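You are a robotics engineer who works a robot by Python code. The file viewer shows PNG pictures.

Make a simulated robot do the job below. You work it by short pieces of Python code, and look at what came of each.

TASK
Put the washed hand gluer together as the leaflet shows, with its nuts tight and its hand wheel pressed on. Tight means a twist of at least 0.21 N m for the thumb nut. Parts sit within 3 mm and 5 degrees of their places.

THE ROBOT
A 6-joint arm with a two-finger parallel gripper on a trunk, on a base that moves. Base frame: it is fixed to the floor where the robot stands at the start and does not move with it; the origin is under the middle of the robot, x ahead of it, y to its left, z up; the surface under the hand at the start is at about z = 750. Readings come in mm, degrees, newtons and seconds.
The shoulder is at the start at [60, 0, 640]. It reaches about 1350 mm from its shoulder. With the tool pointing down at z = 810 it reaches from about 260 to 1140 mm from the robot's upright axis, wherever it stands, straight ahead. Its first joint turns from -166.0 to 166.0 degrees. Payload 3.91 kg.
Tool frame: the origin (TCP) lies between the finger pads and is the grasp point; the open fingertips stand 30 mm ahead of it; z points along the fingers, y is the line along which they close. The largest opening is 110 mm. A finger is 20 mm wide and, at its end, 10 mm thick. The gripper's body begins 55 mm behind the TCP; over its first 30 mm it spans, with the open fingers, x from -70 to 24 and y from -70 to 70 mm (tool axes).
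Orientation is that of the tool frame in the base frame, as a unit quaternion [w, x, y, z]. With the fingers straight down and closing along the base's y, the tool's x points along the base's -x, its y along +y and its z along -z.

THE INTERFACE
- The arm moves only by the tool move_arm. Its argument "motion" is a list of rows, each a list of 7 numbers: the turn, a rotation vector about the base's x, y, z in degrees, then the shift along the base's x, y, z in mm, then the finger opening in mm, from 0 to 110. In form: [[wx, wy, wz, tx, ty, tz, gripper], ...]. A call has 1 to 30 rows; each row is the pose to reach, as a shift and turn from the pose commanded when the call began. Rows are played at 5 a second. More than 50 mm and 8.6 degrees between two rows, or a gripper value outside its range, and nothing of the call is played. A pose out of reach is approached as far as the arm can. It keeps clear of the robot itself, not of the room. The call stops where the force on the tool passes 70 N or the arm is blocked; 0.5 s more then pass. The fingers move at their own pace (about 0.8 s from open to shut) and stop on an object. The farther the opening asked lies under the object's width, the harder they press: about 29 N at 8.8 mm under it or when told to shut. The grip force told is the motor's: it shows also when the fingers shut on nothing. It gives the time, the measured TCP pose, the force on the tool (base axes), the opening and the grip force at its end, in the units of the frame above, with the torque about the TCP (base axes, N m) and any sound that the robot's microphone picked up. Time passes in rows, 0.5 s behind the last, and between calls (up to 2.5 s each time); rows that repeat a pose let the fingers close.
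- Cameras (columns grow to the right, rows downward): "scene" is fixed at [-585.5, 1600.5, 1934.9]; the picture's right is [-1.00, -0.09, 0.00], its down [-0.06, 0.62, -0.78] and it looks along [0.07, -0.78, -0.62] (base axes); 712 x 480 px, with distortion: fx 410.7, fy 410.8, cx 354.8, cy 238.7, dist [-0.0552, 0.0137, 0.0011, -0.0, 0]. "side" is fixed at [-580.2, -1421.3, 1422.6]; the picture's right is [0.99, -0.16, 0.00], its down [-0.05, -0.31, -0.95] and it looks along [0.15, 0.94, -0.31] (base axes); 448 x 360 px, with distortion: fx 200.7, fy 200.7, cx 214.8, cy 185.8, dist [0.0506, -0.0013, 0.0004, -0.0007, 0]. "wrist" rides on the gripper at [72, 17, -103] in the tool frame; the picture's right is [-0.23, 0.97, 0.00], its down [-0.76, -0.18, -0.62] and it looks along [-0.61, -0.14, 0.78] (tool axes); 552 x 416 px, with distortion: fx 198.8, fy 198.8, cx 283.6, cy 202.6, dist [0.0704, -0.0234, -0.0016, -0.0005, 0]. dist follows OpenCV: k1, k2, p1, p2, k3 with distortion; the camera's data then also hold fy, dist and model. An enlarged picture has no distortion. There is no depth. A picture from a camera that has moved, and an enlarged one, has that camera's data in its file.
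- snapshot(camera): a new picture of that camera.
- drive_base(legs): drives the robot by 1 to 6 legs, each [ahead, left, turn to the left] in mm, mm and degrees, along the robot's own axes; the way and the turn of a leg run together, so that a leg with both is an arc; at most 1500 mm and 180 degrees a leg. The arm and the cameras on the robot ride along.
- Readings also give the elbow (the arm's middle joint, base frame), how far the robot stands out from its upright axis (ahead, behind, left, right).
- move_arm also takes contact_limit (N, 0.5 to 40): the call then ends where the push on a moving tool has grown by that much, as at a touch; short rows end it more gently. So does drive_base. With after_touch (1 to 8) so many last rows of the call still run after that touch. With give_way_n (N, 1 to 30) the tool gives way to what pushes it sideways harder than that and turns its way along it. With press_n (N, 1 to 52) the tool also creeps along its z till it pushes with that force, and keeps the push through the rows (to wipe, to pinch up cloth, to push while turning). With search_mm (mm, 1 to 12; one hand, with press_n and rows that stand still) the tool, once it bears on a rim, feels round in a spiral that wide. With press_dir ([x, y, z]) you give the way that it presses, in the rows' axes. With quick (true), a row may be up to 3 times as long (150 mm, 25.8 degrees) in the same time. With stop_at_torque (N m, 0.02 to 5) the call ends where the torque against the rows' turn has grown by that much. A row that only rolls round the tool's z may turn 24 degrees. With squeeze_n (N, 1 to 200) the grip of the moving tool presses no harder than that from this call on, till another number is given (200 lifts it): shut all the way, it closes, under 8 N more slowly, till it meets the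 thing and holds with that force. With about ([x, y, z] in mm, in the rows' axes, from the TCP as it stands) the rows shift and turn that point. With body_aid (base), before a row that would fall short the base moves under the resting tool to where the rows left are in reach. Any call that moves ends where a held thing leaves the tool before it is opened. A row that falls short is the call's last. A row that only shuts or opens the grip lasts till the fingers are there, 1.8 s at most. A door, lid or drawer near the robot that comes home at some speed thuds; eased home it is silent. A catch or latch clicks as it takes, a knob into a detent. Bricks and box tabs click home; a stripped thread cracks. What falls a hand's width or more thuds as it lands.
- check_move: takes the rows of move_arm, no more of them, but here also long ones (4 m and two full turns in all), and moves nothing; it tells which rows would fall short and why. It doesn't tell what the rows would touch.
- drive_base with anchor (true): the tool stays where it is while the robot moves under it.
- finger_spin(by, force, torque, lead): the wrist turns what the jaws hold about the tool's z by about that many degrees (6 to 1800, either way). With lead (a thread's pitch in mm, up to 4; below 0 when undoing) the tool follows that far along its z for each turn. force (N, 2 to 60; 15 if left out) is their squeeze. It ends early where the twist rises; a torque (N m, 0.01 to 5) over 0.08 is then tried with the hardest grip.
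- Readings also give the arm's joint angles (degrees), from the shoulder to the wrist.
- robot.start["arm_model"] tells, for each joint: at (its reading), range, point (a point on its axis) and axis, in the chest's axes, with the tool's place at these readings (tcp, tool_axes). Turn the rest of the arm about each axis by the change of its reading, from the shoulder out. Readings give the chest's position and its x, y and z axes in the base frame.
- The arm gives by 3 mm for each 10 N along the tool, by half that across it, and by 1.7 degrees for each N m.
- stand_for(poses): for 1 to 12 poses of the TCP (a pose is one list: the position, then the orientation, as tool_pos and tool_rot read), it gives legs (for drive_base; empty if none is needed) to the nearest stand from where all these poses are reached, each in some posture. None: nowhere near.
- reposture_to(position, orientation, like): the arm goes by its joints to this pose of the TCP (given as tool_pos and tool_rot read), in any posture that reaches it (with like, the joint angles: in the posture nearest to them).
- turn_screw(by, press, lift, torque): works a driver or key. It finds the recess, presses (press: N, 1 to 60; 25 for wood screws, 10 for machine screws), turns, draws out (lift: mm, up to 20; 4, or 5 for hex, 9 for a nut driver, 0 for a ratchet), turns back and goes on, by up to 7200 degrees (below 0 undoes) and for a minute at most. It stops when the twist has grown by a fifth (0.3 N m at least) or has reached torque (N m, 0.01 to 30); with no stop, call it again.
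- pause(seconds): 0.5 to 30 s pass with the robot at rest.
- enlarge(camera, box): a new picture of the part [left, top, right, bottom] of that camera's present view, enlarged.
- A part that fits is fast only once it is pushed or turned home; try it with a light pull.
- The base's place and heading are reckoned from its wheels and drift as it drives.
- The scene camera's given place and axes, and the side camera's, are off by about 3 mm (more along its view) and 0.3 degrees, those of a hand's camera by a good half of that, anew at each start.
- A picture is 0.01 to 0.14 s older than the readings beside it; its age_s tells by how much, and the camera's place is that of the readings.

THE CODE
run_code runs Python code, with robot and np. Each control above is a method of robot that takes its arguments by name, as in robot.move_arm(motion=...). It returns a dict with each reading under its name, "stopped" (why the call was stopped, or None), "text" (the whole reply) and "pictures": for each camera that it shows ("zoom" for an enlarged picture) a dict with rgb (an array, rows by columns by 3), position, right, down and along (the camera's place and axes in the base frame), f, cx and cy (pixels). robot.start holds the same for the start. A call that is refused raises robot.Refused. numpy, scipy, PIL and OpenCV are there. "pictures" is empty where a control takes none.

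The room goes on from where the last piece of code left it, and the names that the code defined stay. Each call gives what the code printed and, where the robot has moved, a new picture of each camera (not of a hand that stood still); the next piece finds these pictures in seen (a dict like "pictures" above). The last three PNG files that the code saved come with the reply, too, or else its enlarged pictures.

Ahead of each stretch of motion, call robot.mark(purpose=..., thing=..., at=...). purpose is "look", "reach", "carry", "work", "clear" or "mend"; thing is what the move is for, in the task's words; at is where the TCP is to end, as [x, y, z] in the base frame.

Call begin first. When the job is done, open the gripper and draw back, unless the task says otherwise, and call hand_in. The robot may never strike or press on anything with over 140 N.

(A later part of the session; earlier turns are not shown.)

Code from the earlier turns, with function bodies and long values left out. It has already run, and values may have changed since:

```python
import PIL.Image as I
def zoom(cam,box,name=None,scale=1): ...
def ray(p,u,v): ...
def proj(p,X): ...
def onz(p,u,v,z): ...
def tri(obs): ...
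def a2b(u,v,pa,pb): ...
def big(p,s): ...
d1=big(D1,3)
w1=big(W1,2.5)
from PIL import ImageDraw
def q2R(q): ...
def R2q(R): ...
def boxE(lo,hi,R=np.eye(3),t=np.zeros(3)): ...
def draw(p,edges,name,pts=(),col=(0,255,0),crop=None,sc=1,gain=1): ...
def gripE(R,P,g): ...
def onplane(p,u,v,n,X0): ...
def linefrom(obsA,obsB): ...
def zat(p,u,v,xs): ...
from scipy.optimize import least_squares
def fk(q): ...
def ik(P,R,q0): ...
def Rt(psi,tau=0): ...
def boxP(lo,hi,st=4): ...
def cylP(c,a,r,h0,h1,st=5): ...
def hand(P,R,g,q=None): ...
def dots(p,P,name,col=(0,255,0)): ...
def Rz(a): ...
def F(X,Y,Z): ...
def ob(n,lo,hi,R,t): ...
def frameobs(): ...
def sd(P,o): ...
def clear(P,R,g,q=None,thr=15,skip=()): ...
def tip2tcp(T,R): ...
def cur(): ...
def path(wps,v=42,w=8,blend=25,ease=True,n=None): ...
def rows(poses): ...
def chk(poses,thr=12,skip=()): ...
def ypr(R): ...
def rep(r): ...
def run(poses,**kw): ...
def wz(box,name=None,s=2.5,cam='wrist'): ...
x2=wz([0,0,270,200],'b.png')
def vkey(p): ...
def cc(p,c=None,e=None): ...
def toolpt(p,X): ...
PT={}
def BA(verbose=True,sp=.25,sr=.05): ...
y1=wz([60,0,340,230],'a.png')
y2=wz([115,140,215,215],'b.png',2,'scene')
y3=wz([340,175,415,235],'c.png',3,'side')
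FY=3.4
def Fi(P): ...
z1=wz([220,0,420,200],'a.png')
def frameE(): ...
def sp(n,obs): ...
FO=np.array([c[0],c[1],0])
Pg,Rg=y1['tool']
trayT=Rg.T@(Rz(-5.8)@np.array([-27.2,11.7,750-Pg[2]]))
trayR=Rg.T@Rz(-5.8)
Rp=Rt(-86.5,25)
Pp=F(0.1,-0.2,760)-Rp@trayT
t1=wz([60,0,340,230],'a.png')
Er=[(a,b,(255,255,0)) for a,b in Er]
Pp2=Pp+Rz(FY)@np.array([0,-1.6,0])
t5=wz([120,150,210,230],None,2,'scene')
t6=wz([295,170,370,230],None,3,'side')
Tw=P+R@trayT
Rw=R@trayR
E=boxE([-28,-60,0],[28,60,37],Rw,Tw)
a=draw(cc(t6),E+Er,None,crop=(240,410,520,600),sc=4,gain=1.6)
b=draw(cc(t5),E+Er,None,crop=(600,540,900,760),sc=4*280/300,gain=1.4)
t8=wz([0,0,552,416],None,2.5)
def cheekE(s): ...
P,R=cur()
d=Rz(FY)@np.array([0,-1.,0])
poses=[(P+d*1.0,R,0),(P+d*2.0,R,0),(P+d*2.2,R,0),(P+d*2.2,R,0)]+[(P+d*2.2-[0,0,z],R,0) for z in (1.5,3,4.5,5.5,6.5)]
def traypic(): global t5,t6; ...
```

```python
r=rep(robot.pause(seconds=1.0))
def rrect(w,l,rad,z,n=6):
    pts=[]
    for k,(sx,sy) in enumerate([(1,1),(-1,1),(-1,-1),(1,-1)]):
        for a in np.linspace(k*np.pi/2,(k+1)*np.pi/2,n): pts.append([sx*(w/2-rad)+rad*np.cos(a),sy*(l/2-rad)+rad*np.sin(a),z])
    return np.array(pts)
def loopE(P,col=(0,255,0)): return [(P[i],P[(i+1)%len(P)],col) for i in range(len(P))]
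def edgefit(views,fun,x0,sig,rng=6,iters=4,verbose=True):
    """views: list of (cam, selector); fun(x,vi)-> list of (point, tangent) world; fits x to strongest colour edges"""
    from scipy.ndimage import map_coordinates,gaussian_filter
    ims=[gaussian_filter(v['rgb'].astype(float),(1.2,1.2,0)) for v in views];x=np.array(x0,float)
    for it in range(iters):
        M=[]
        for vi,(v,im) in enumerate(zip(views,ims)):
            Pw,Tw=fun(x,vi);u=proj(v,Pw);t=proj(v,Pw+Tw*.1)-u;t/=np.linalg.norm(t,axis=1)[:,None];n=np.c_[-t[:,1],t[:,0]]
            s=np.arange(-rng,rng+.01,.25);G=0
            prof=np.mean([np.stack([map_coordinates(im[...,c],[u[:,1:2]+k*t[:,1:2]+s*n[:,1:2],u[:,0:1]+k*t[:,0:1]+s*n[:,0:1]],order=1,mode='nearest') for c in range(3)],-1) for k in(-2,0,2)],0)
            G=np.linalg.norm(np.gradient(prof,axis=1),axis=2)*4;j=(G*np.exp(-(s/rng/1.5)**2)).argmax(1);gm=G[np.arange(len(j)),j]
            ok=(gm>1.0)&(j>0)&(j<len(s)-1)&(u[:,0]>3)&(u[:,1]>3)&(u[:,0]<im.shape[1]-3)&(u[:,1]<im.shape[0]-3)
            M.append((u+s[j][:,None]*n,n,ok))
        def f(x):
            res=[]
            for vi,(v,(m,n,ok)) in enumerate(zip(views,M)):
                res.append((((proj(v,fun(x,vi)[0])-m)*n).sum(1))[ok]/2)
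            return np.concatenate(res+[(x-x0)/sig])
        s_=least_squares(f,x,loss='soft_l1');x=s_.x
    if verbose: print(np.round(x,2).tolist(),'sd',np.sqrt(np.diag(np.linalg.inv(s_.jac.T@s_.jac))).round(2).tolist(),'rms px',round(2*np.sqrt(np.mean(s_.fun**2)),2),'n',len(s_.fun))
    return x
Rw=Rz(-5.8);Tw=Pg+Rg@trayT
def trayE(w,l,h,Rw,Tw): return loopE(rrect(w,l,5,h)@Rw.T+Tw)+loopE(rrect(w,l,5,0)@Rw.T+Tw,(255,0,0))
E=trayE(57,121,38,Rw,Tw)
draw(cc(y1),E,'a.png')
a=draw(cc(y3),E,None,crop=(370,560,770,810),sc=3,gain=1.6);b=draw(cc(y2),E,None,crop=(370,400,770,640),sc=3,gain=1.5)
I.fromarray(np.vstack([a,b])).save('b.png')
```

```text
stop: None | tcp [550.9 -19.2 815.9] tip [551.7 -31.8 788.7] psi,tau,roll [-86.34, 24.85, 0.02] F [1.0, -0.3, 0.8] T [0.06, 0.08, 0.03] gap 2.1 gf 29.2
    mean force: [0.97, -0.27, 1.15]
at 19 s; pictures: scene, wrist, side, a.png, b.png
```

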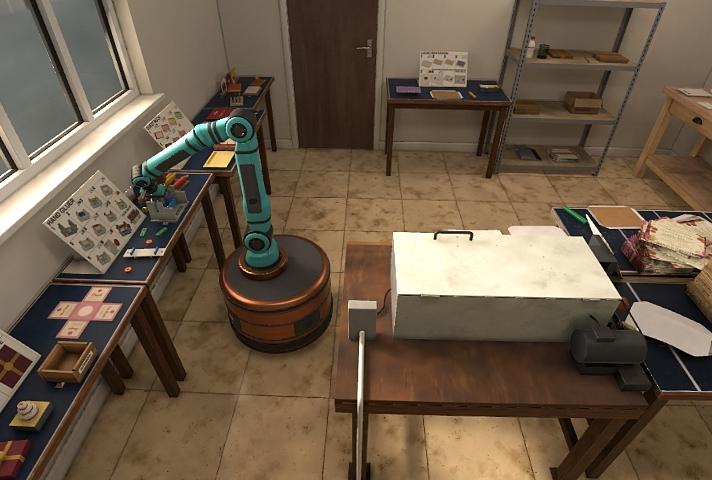

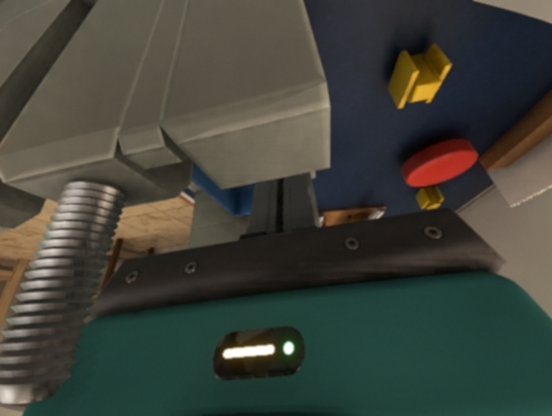

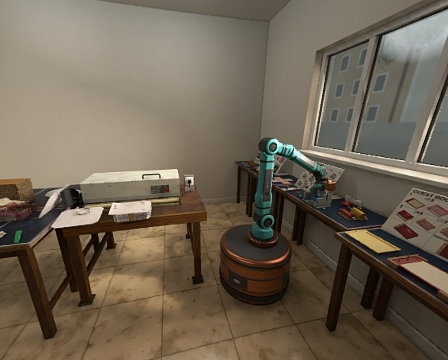

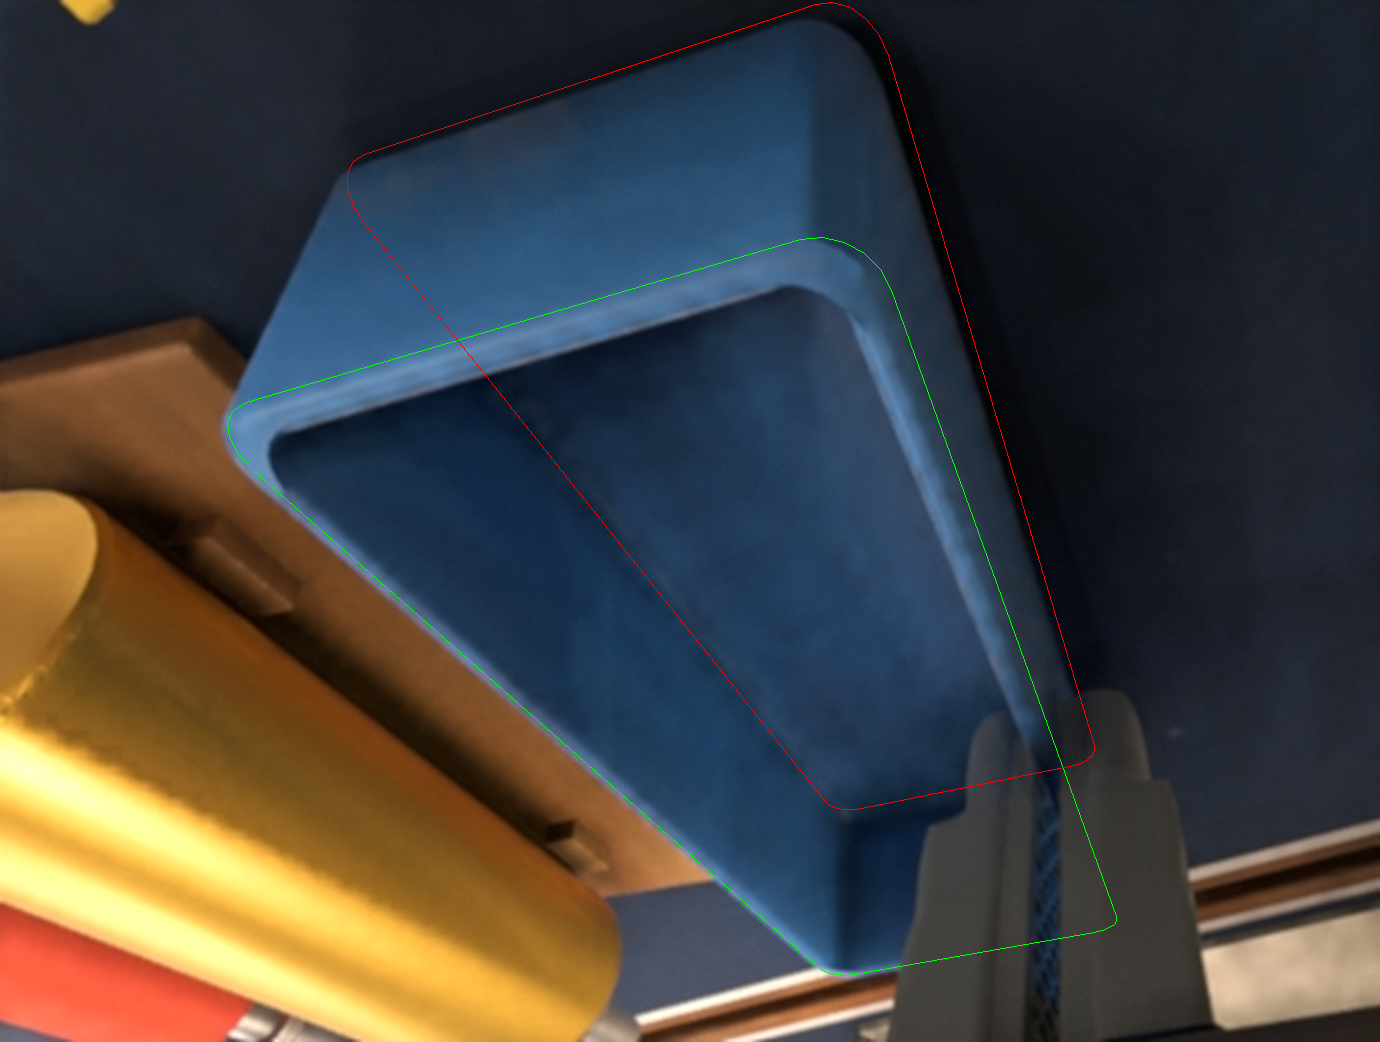

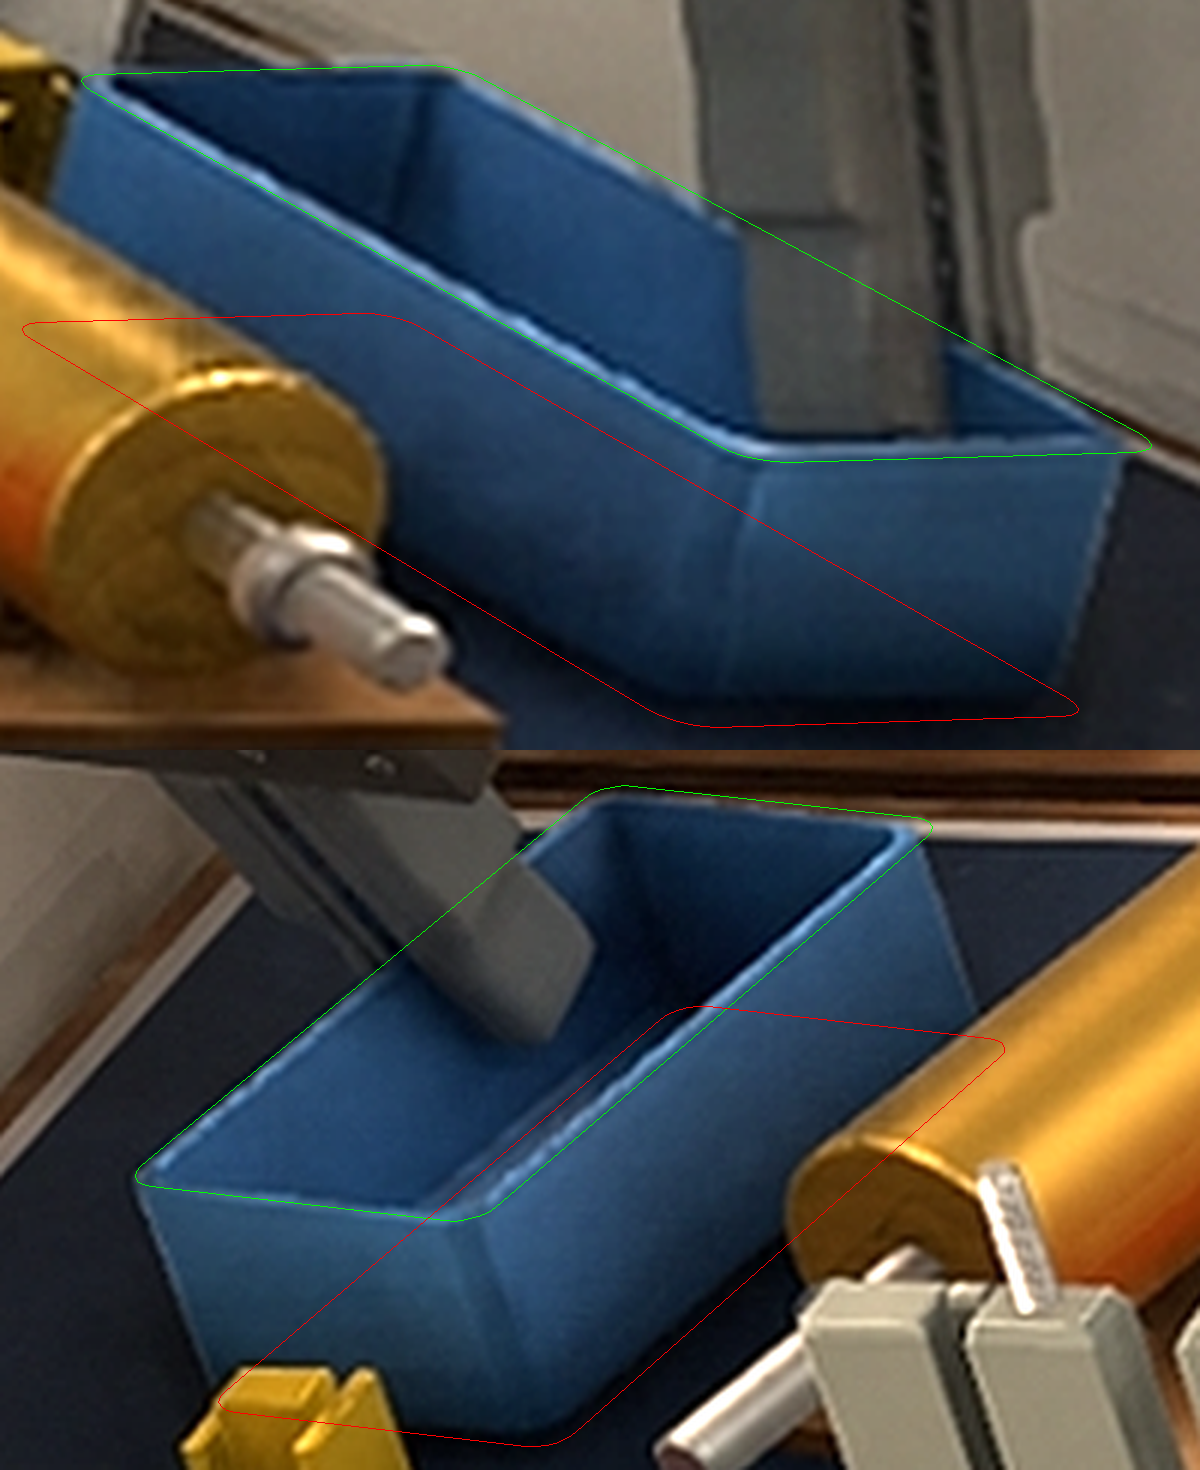

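```python
P,R=cur();d=Rz(FY)@np.array([2.0,0.8,0])
poses=[(P+d*.6+[0,0,.4],R,0),(P+d+[0,0,.3],R,0),(P+d,R,0)]+[(P+d-[0,0,z],R,0) for z in (1.2,2.5,4,5.5,6.5)]
r=run(poses,contact_limit=5)
traypic()
```

```text
stop: stopped in row 7: the force on the tool changed by as much as was asked; the commanded pose now lies on the row's line, as far along as the tool got | tcp [553.9 -17.7 815.7] tip [554.7 -30.1 788.4] psi,tau,roll [-86.42, 24.51, 0.05] F [0.2, -0.2, 2.3] T [0.12, 0.01, -0.01] gap 2.1 gf 29.4
    joints allow a turn about the tool's z of: [60.0, -280.0] / stopped in row 7: the force on the tool changed by as much as was asked; the commanded pose now lies on the row's line, as far along as the tool got
at 21 s; pictures: scene, wrist, side, a.png
```

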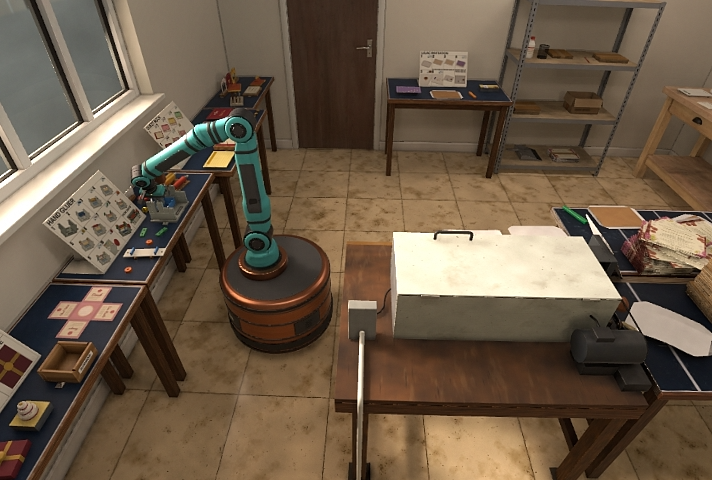

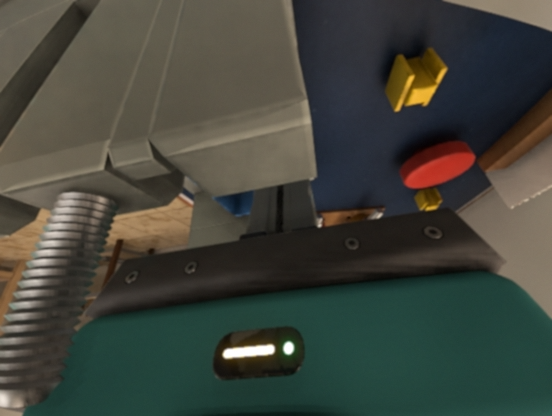

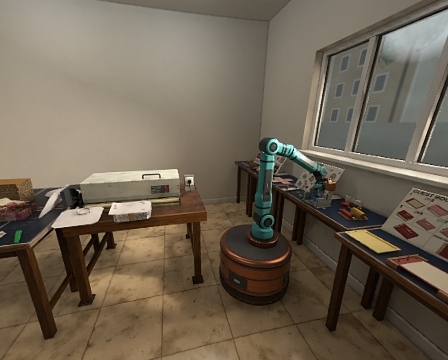

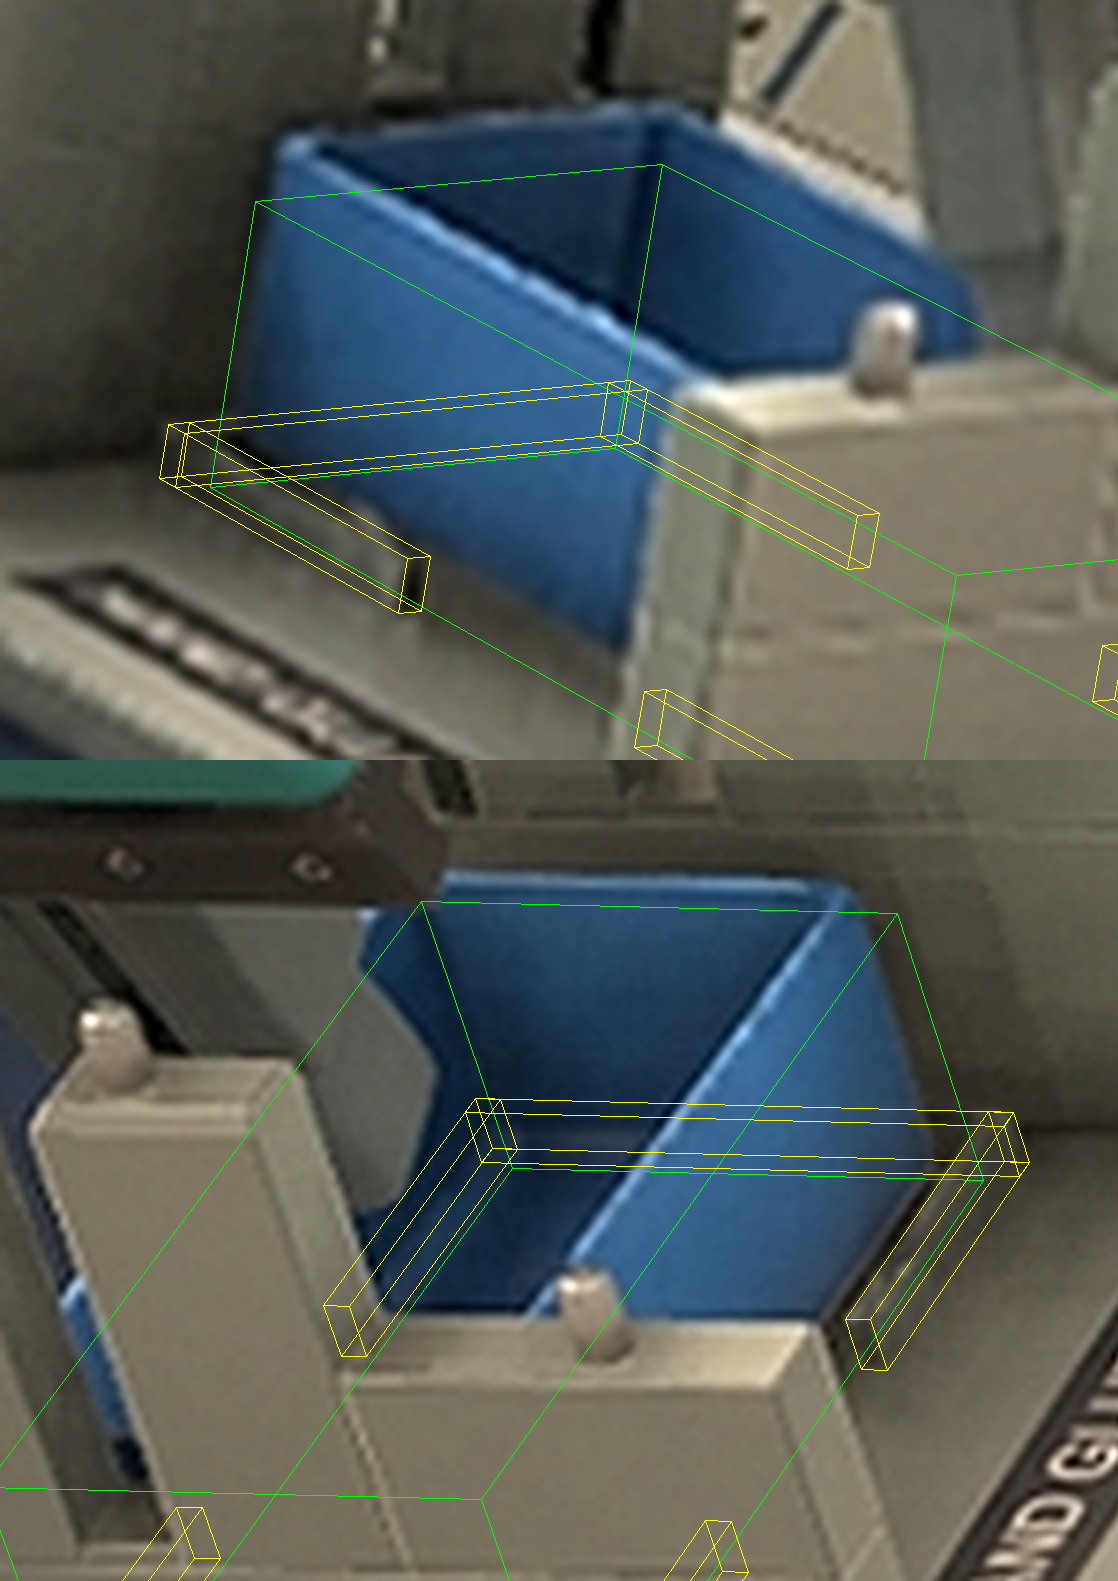

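```python
P,R=cur();M=Rz(FY)
poses=[(P+M@np.array(v),R,0) for v in [(-.8,-.8,.7),(-1.3,-1.6,.7),(-1.3,-2.4,.7),(-1.3,-3.2,.5),(-1.3,-4.0,.3)]]
r=run(poses,contact_limit=2.5)
print(Fi(cur()[0]))
traypic()
```

```text
stop: None | tcp [553.6 -21.2 814. ] tip [554.4 -33.7 786.8] psi,tau,roll [-86.44, 24.75, -0.03] F [0.8, 1.5, -0.7] T [0.07, -0.03, -0.04] gap 2.1 gf 28.9
    joints allow a turn about the tool's z of: [60.0, -280.0]
[ 28.6 -16.2 814. ]
at 23 s; pictures: scene, wrist, side, a.png
```

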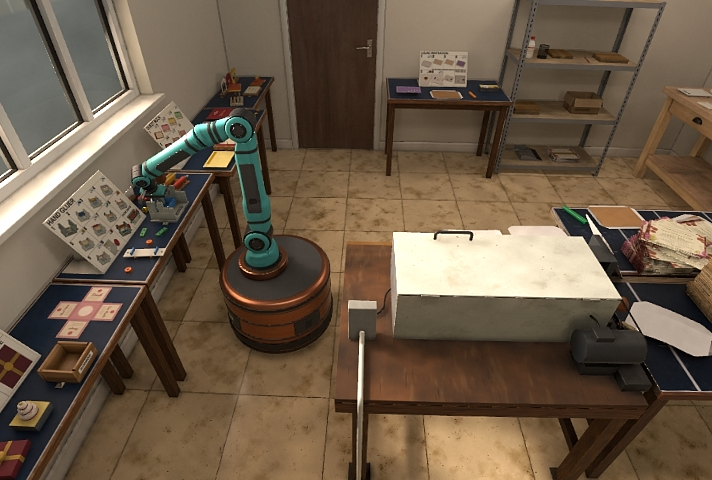

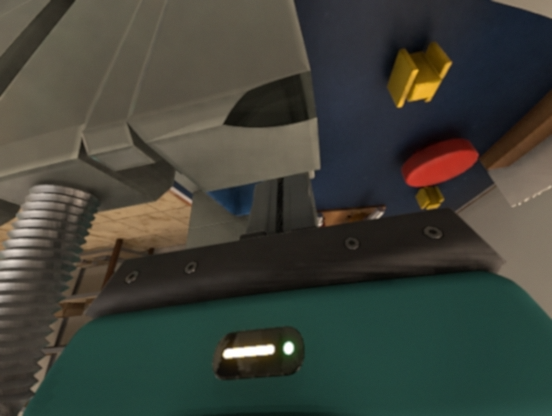

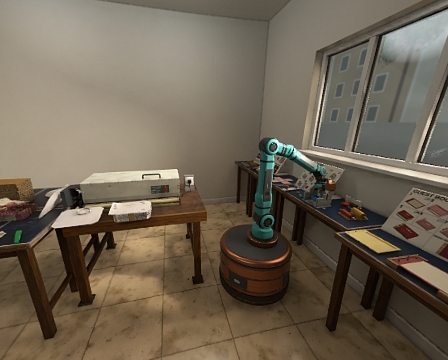

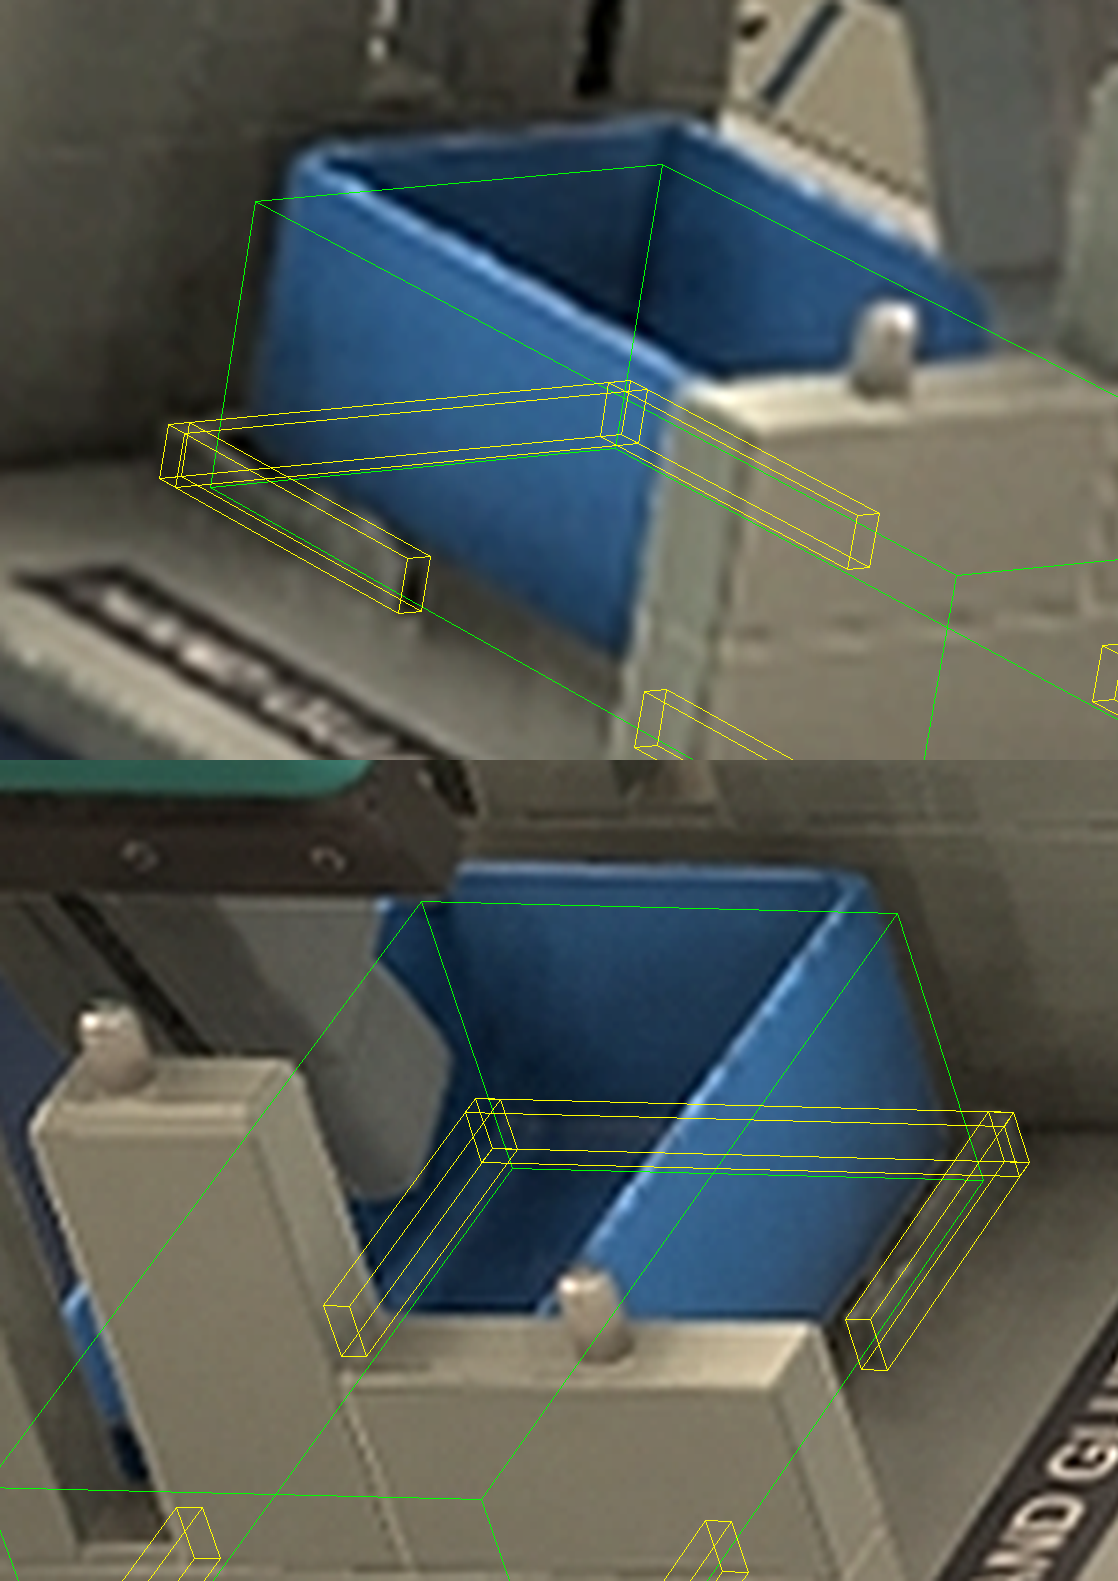

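```python
P,R=cur();M=Rz(FY)
poses=[(P+M@np.array(v),R,0) for v in [(-.2,.6,-1),(-.3,.8,-2),(-.3,.8,-3),(-.3,.8,-4),(-.3,.8,-5)]]
r=run(poses,contact_limit=3.5)
print(Fi(cur()[0]))
traypic()
```

```text
stop: stopped in row 4: the force on the tool changed by as much as was asked; the commanded pose now lies on the row's line, as far along as the tool got | tcp [552.8 -20.8 813. ] tip [553.7 -33.3 785.8] psi,tau,roll [-86.32, 24.77, 0.11] F [0.2, 4.2, -1.2] T [0.18, -0.02, -0.02] gap 2.1 gf 28.9
    joints allow a turn about the tool's z of: [60.0, -280.0] / stopped in row 4: the force on the tool changed by as much as was asked; the commanded pose now lies on the row's line, as far along as the tool got
[ 27.8 -15.7 813. ]
at 24 s; pictures: scene, wrist, side, a.png
```

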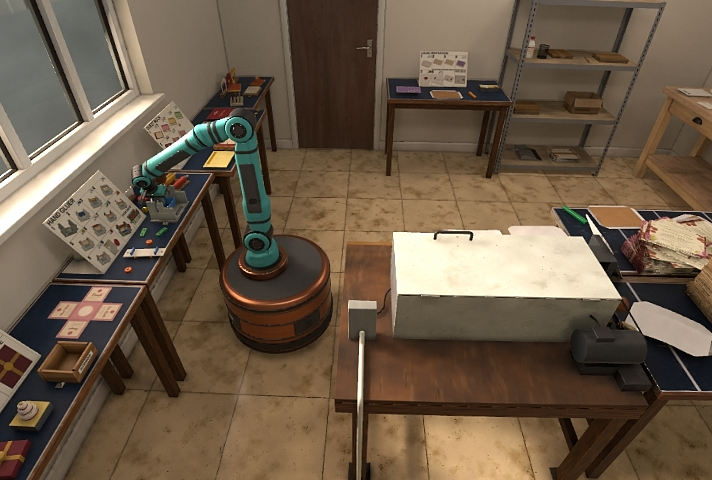

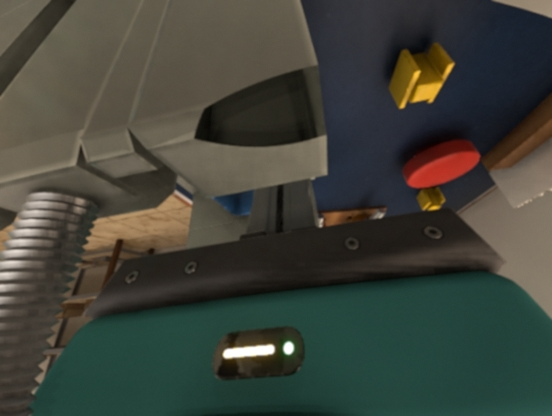

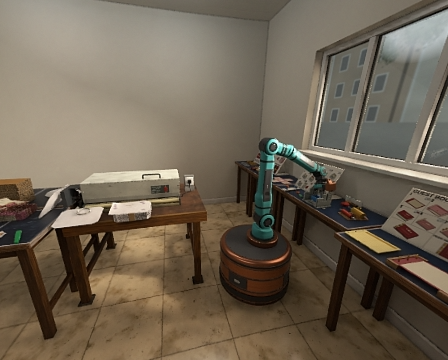

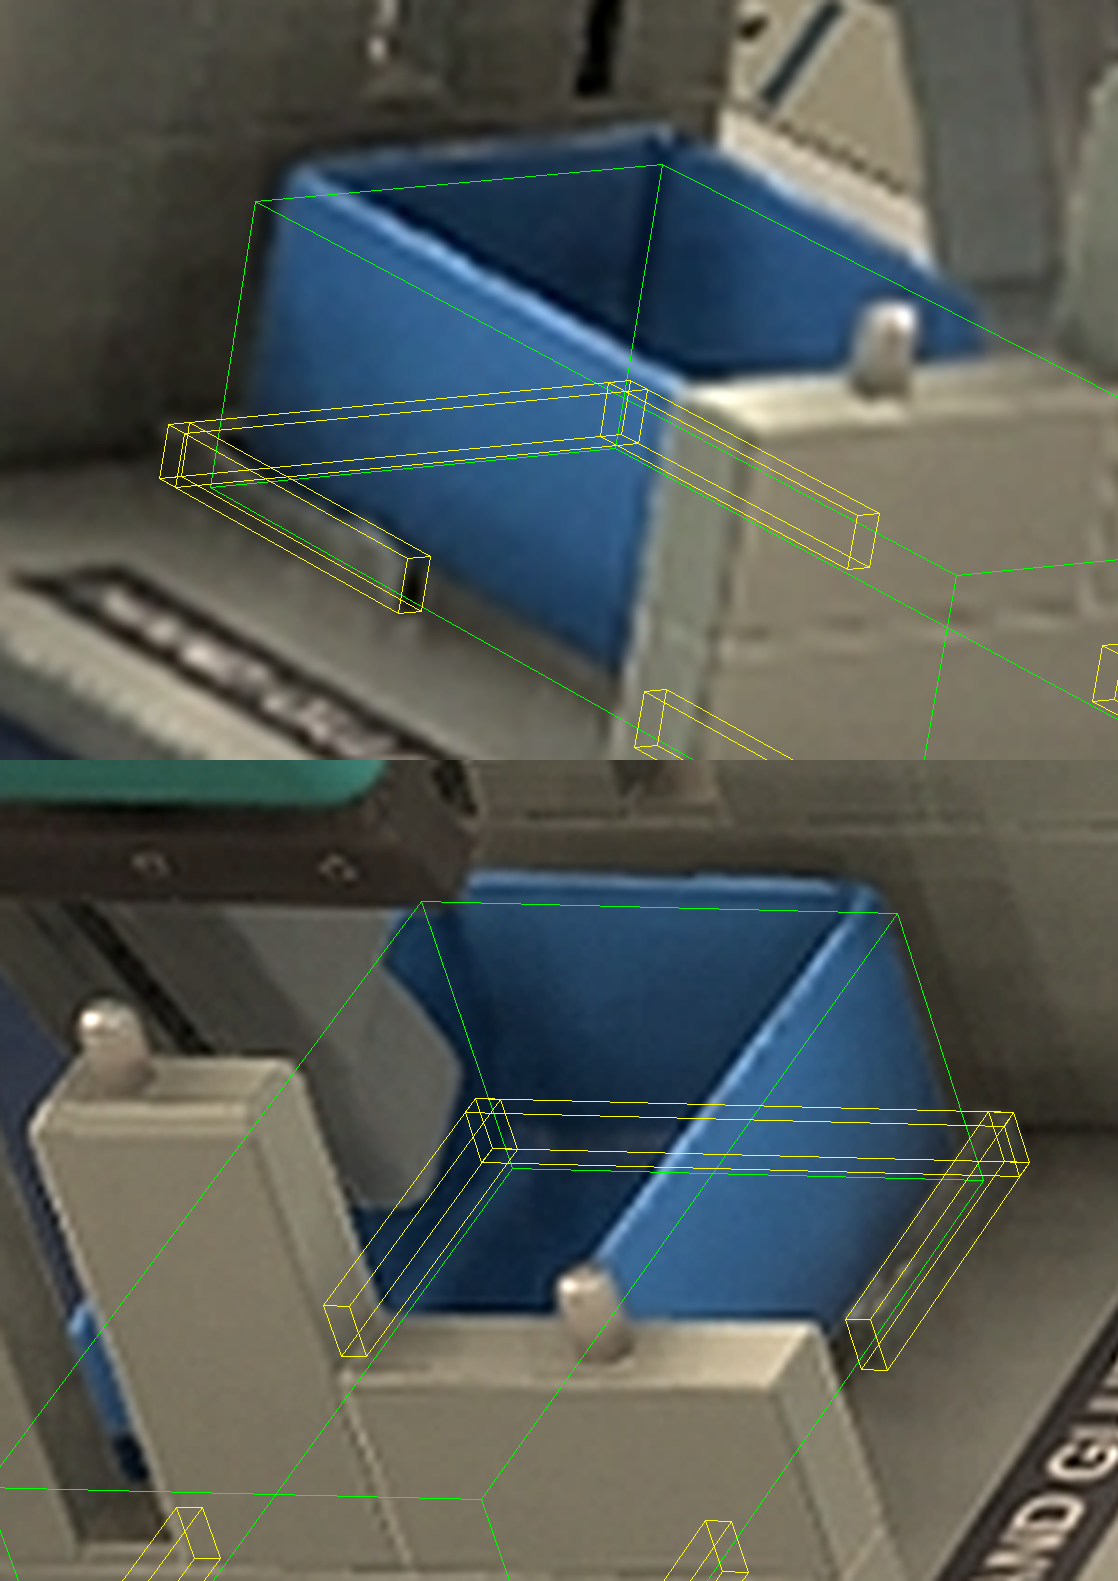

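```python
def cylsil(v,c,a,rad,s0,s1,n=12):
    c=np.array(c);o=v['position'];d=o-c;d=d-(d@a)*a;D=np.linalg.norm(d);e=d/D;f=np.cross(a,e);ca=rad/D;sa=np.sqrt(1-ca*ca)
    s=np.linspace(s0,s1,n)[:,None]
    P=np.vstack([c+s*a+rad*(ca*e+k*sa*f) for k in (1,-1)]);return P,np.tile(a,(2*n,1))
def circ(v,c,a,rad,n=24,part='all'):
    c=np.array(c);o=v['position'];d=o-c;d=d-(d@a)*a;e=d/np.linalg.norm(d);f=np.cross(a,e)
    th=np.linspace(0,2*np.pi,n,endpoint=False) if part=='all' else np.linspace(-1.3,1.3,n//2)+(np.pi if part=='back' else 0)
    return c+rad*(np.cos(th)[:,None]*e+np.sin(th)[:,None]*f),(-np.sin(th)[:,None]*e+np.cos(th)[:,None]*f)
def cat(L): return np.vstack([l[0] for l in L]),np.vstack([l[1] for l in L])
def axisv(yaw,pit=0): y,p=np.radians([yaw,pit]);return np.array([-np.sin(y)*np.cos(p),np.cos(y)*np.cos(p),np.sin(p)])
def rollerpts(v,c,a,rad,hl):
    sg=1 if (v['position']-c)@a>0 else -1
    return cat([cylsil(v,c,a,rad,-hl+4,hl-4),circ(v,c+sg*(hl-.3)*a,a,rad,part='back'),circ(v,c-sg*(hl-.3)*a,a,rad,part='front')])
def showpts(v,P,crop=None,sc=1,gain=1):
    im=draw(v,[],None,crop=crop,sc=sc,gain=gain);d=ImageDraw.Draw(im);o=np.array(crop[:2]) if crop else np.zeros(2)
    for u in (proj(v,P)-o+.5)*sc-.5: d.ellipse([u[0]-1.5,u[1]-1.5,u[0]+1.5,u[1]+1.5],fill=(0,255,0))
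    return im
def sheet(ims,name,cols=2):
    w=max(i.width for i in ims);h=max(i.height for i in ims);rows_=(len(ims)+cols-1)//cols
    S=I.new('RGB',(w*cols,h*rows_))
    for k,i in enumerate(ims): S.paste(i,((k%cols)*w,(k//cols)*h))
    S.save(name)
Vs=[cc(w1),cc(x2),cc(z1),cc(d1)]
fy=lambda x,vi:rollerpts(Vs[vi],x[:3],axisv(x[3]),x[4],x[5])
xy=edgefit(Vs,fy,[644.2,-275,778,-9,24,48],[3,3,3,2,2,3],rng=12)
xy=edgefit(Vs,fy,xy,[3,3,3,2,2,3],rng=5)
Vr=[cc(w1),cc(x2),cc(d1)]
fr=lambda x,vi:rollerpts(Vr[vi],x[:3],axisv(x[3]),x[4],x[5])
xr=edgefit(Vr,fr,[571.5,-257.5,771,-9,16,50],[3,3,3,2,2,3],rng=12)
xr=edgefit(Vr,fr,xr,[3,3,3,2,2,3],rng=5)
sheet([showpts(Vs[0],np.vstack([fy(xy,0)[0],fr(xr,0)[0]]),(250,150,1050,750)),showpts(Vs[1],np.vstack([fy(xy,1)[0],fr(xr,1)[0]]),None,.58),showpts(Vs[2],fy(xy,2)[0],(600,660,1000,1042),1.57),showpts(Vs[3],np.vstack([fy(xy,3)[0],fr(xr,2)[0]]),(770,340,1310,640),1.48)],'a.png')
a=axisv(xy[3])
def along(v,u,vv,c,a):
    o,d=ray(v,u,vv);A=np.c_[a,-d];return np.linalg.lstsq(A,o-c,rcond=None)[0][0]
print('yel: ends',(PT['yel long end']-xy[:3])@a,(PT['yel short end']-xy[:3])@a,'collars',[round(along(Vs[0],u,v,xy[:3],a),1) for u,v in [(860,557),(455,590)]],along(Vs[1],607,160,xy[:3],a))
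a=axisv(xr[3]);print('red',[round(along(Vs[0],u,v,xr[:3],a),1) for u,v in [(866,277),(798,282),(347,320),(280,325)]])
```

```text
[644.78, -272.84, 777.38, -8.96, 21.99, 46.23] sd [0.07, 0.16, 0.12, 0.13, 0.06, 0.16] rms px 5.11 n 183
[644.9, -272.62, 777.5, -9.02, 21.95, 45.86] sd [0.07, 0.12, 0.1, 0.12, 0.06, 0.12] rms px 1.77 n 182
[571.36, -257.28, 771.09, -8.85, 14.87, 49.51] sd [0.08, 0.08, 0.1, 0.13, 0.07, 0.09] rms px 2.64 n 149
[571.36, -257.26, 771.17, -8.83, 14.81, 49.52] sd [0.08, 0.08, 0.09, 0.12, 0.06, 0.08] rms px 1.13 n 148
yel: ends 108.57990154721575 -82.68315322537052 collars [np.float64(68.8), np.float64(-64.0)] 69.48842644986284
red [np.float64(85.4), np.float64(65.8), np.float64(-67.2), np.float64(-87.2)]
at 24 s; pictures: a.png
```

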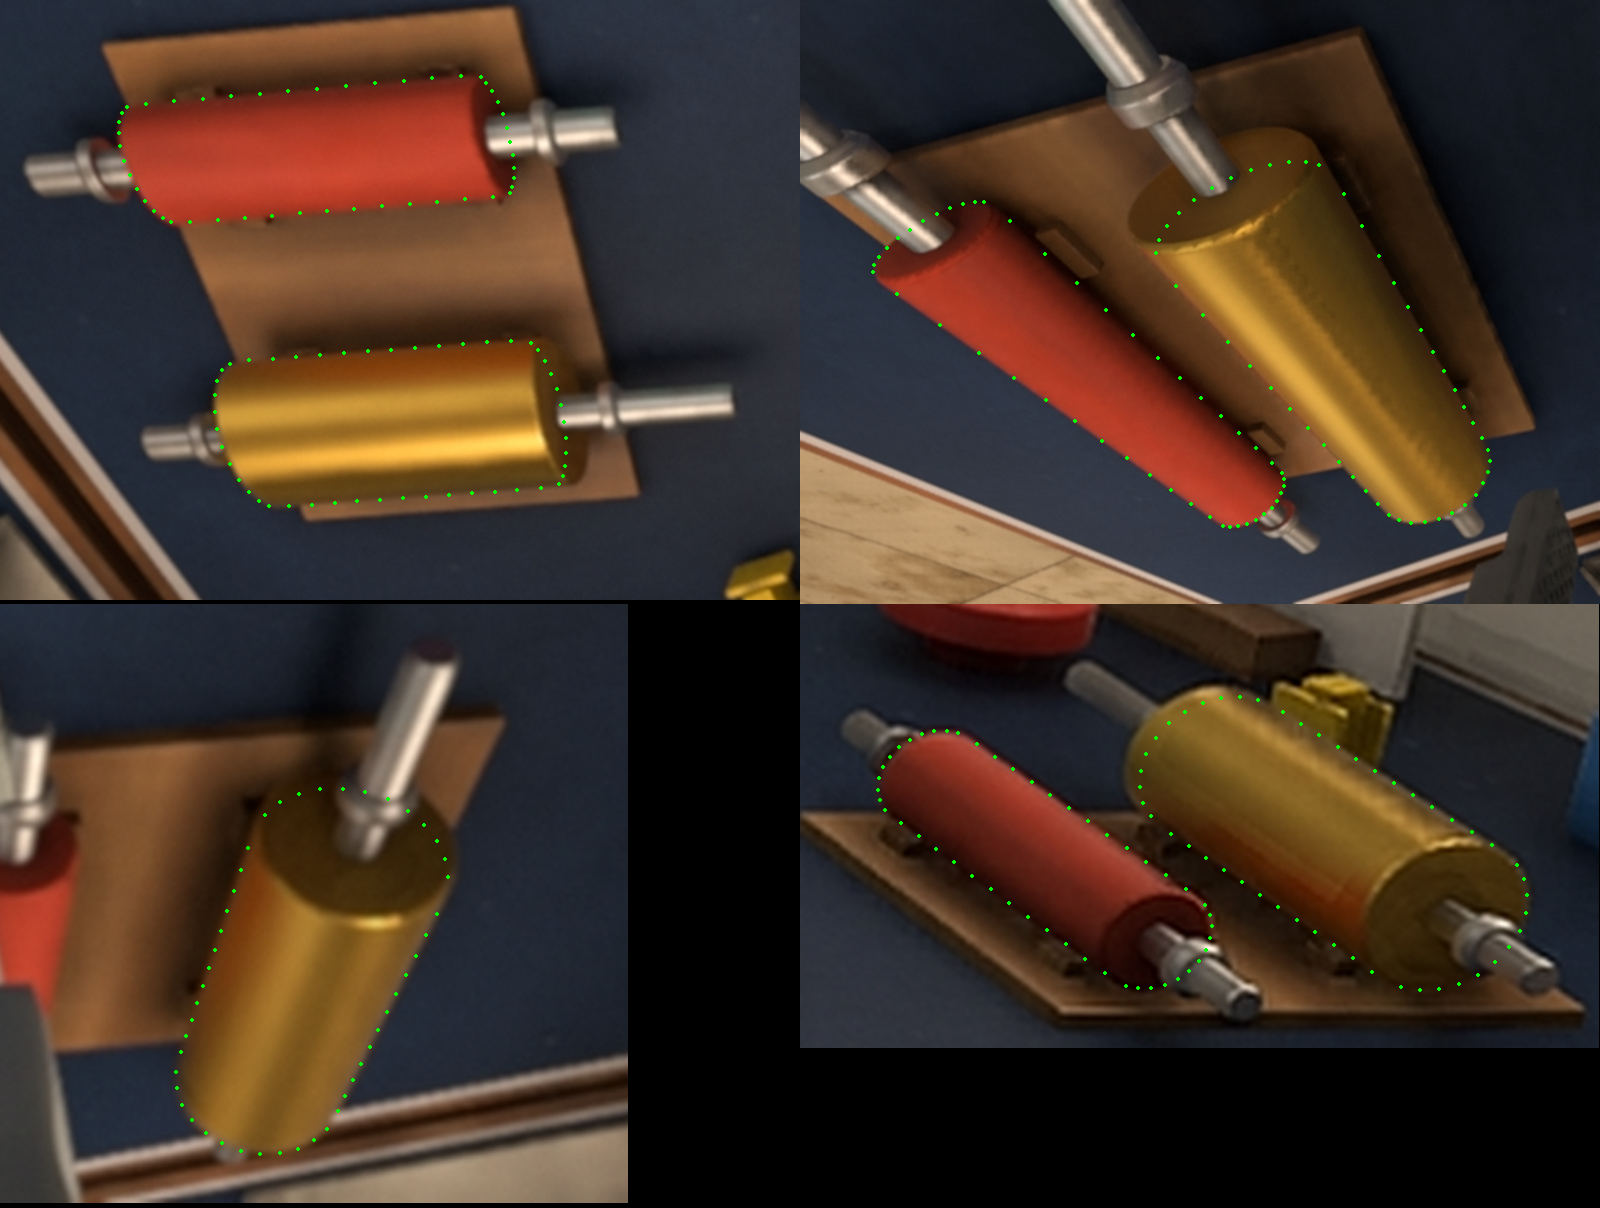

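```python
xy=edgefit(Vs,fy,[645.4,-269,777.7,-9,22,49.5],[3,3,3,2,2,3],rng=6)
a=axisv(xy[3])
print('yel: ends',(PT['yel long end']-xy[:3])@a,(PT['yel short end']-xy[:3])@a,'collars',[round(along(Vs[0],u,v,xy[:3],a),1) for u,v in [(860,557),(455,590)]],along(Vs[1],607,160,xy[:3],a))
FY=3.6;frameobs()
ob('tray',[-28,-60,760],[28,60,798.5],Rz(FY),FO)
for tau in (15,18,21):
    R=Rt(FY+90,tau);P=tip2tcp(F(0,0,806),R);print(tau,clear(P,R,50,ik(P,R,np.array([0,0,0,110,20,70,-90.])),20))
```

```text
[645.44, -269.03, 777.48, -8.92, 21.93, 49.51] sd [0.06, 0.1, 0.1, 0.11, 0.05, 0.1] rms px 1.36 n 196
yel: ends 104.94790839385324 -86.31479820524191 collars [np.float64(65.1), np.float64(-67.6)] 65.83504896216166
15 {'orange/studL': 19.4, 'fing/tray': 4.9}
18 {'fing/tray': 4.4}
21 {'body/studR': 17.3, 'fing/tray': 3.9}
at 24 s; pictures: none, as the robot has not moved
```

```python
P,R=cur();M=Rz(FY)
robot.mark(purpose='clear',thing='blue glue tray',at=(P+[0,2,110]).tolist())
P1=P+M@[0,1.2,0]
r=run([(P1,R,6),(P1,R,14),(P1,R,14)])
traypic()
```

```text
stop: None | tcp [552.6 -20.8 813. ] tip [553.4 -33.5 785.8] psi,tau,roll [-86.36, 25.08, -0.06] F [-0.6, -0.4, 0.6] T [-0.01, 0.03, 0.0] gap 13.9 gf 0.1
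    mean force: [-0.74, 0.09, 0.17] / joints allow a turn about the tool's z of: [60.0, -280.0]
at 25 s; pictures: scene, wrist, side, a.png
```

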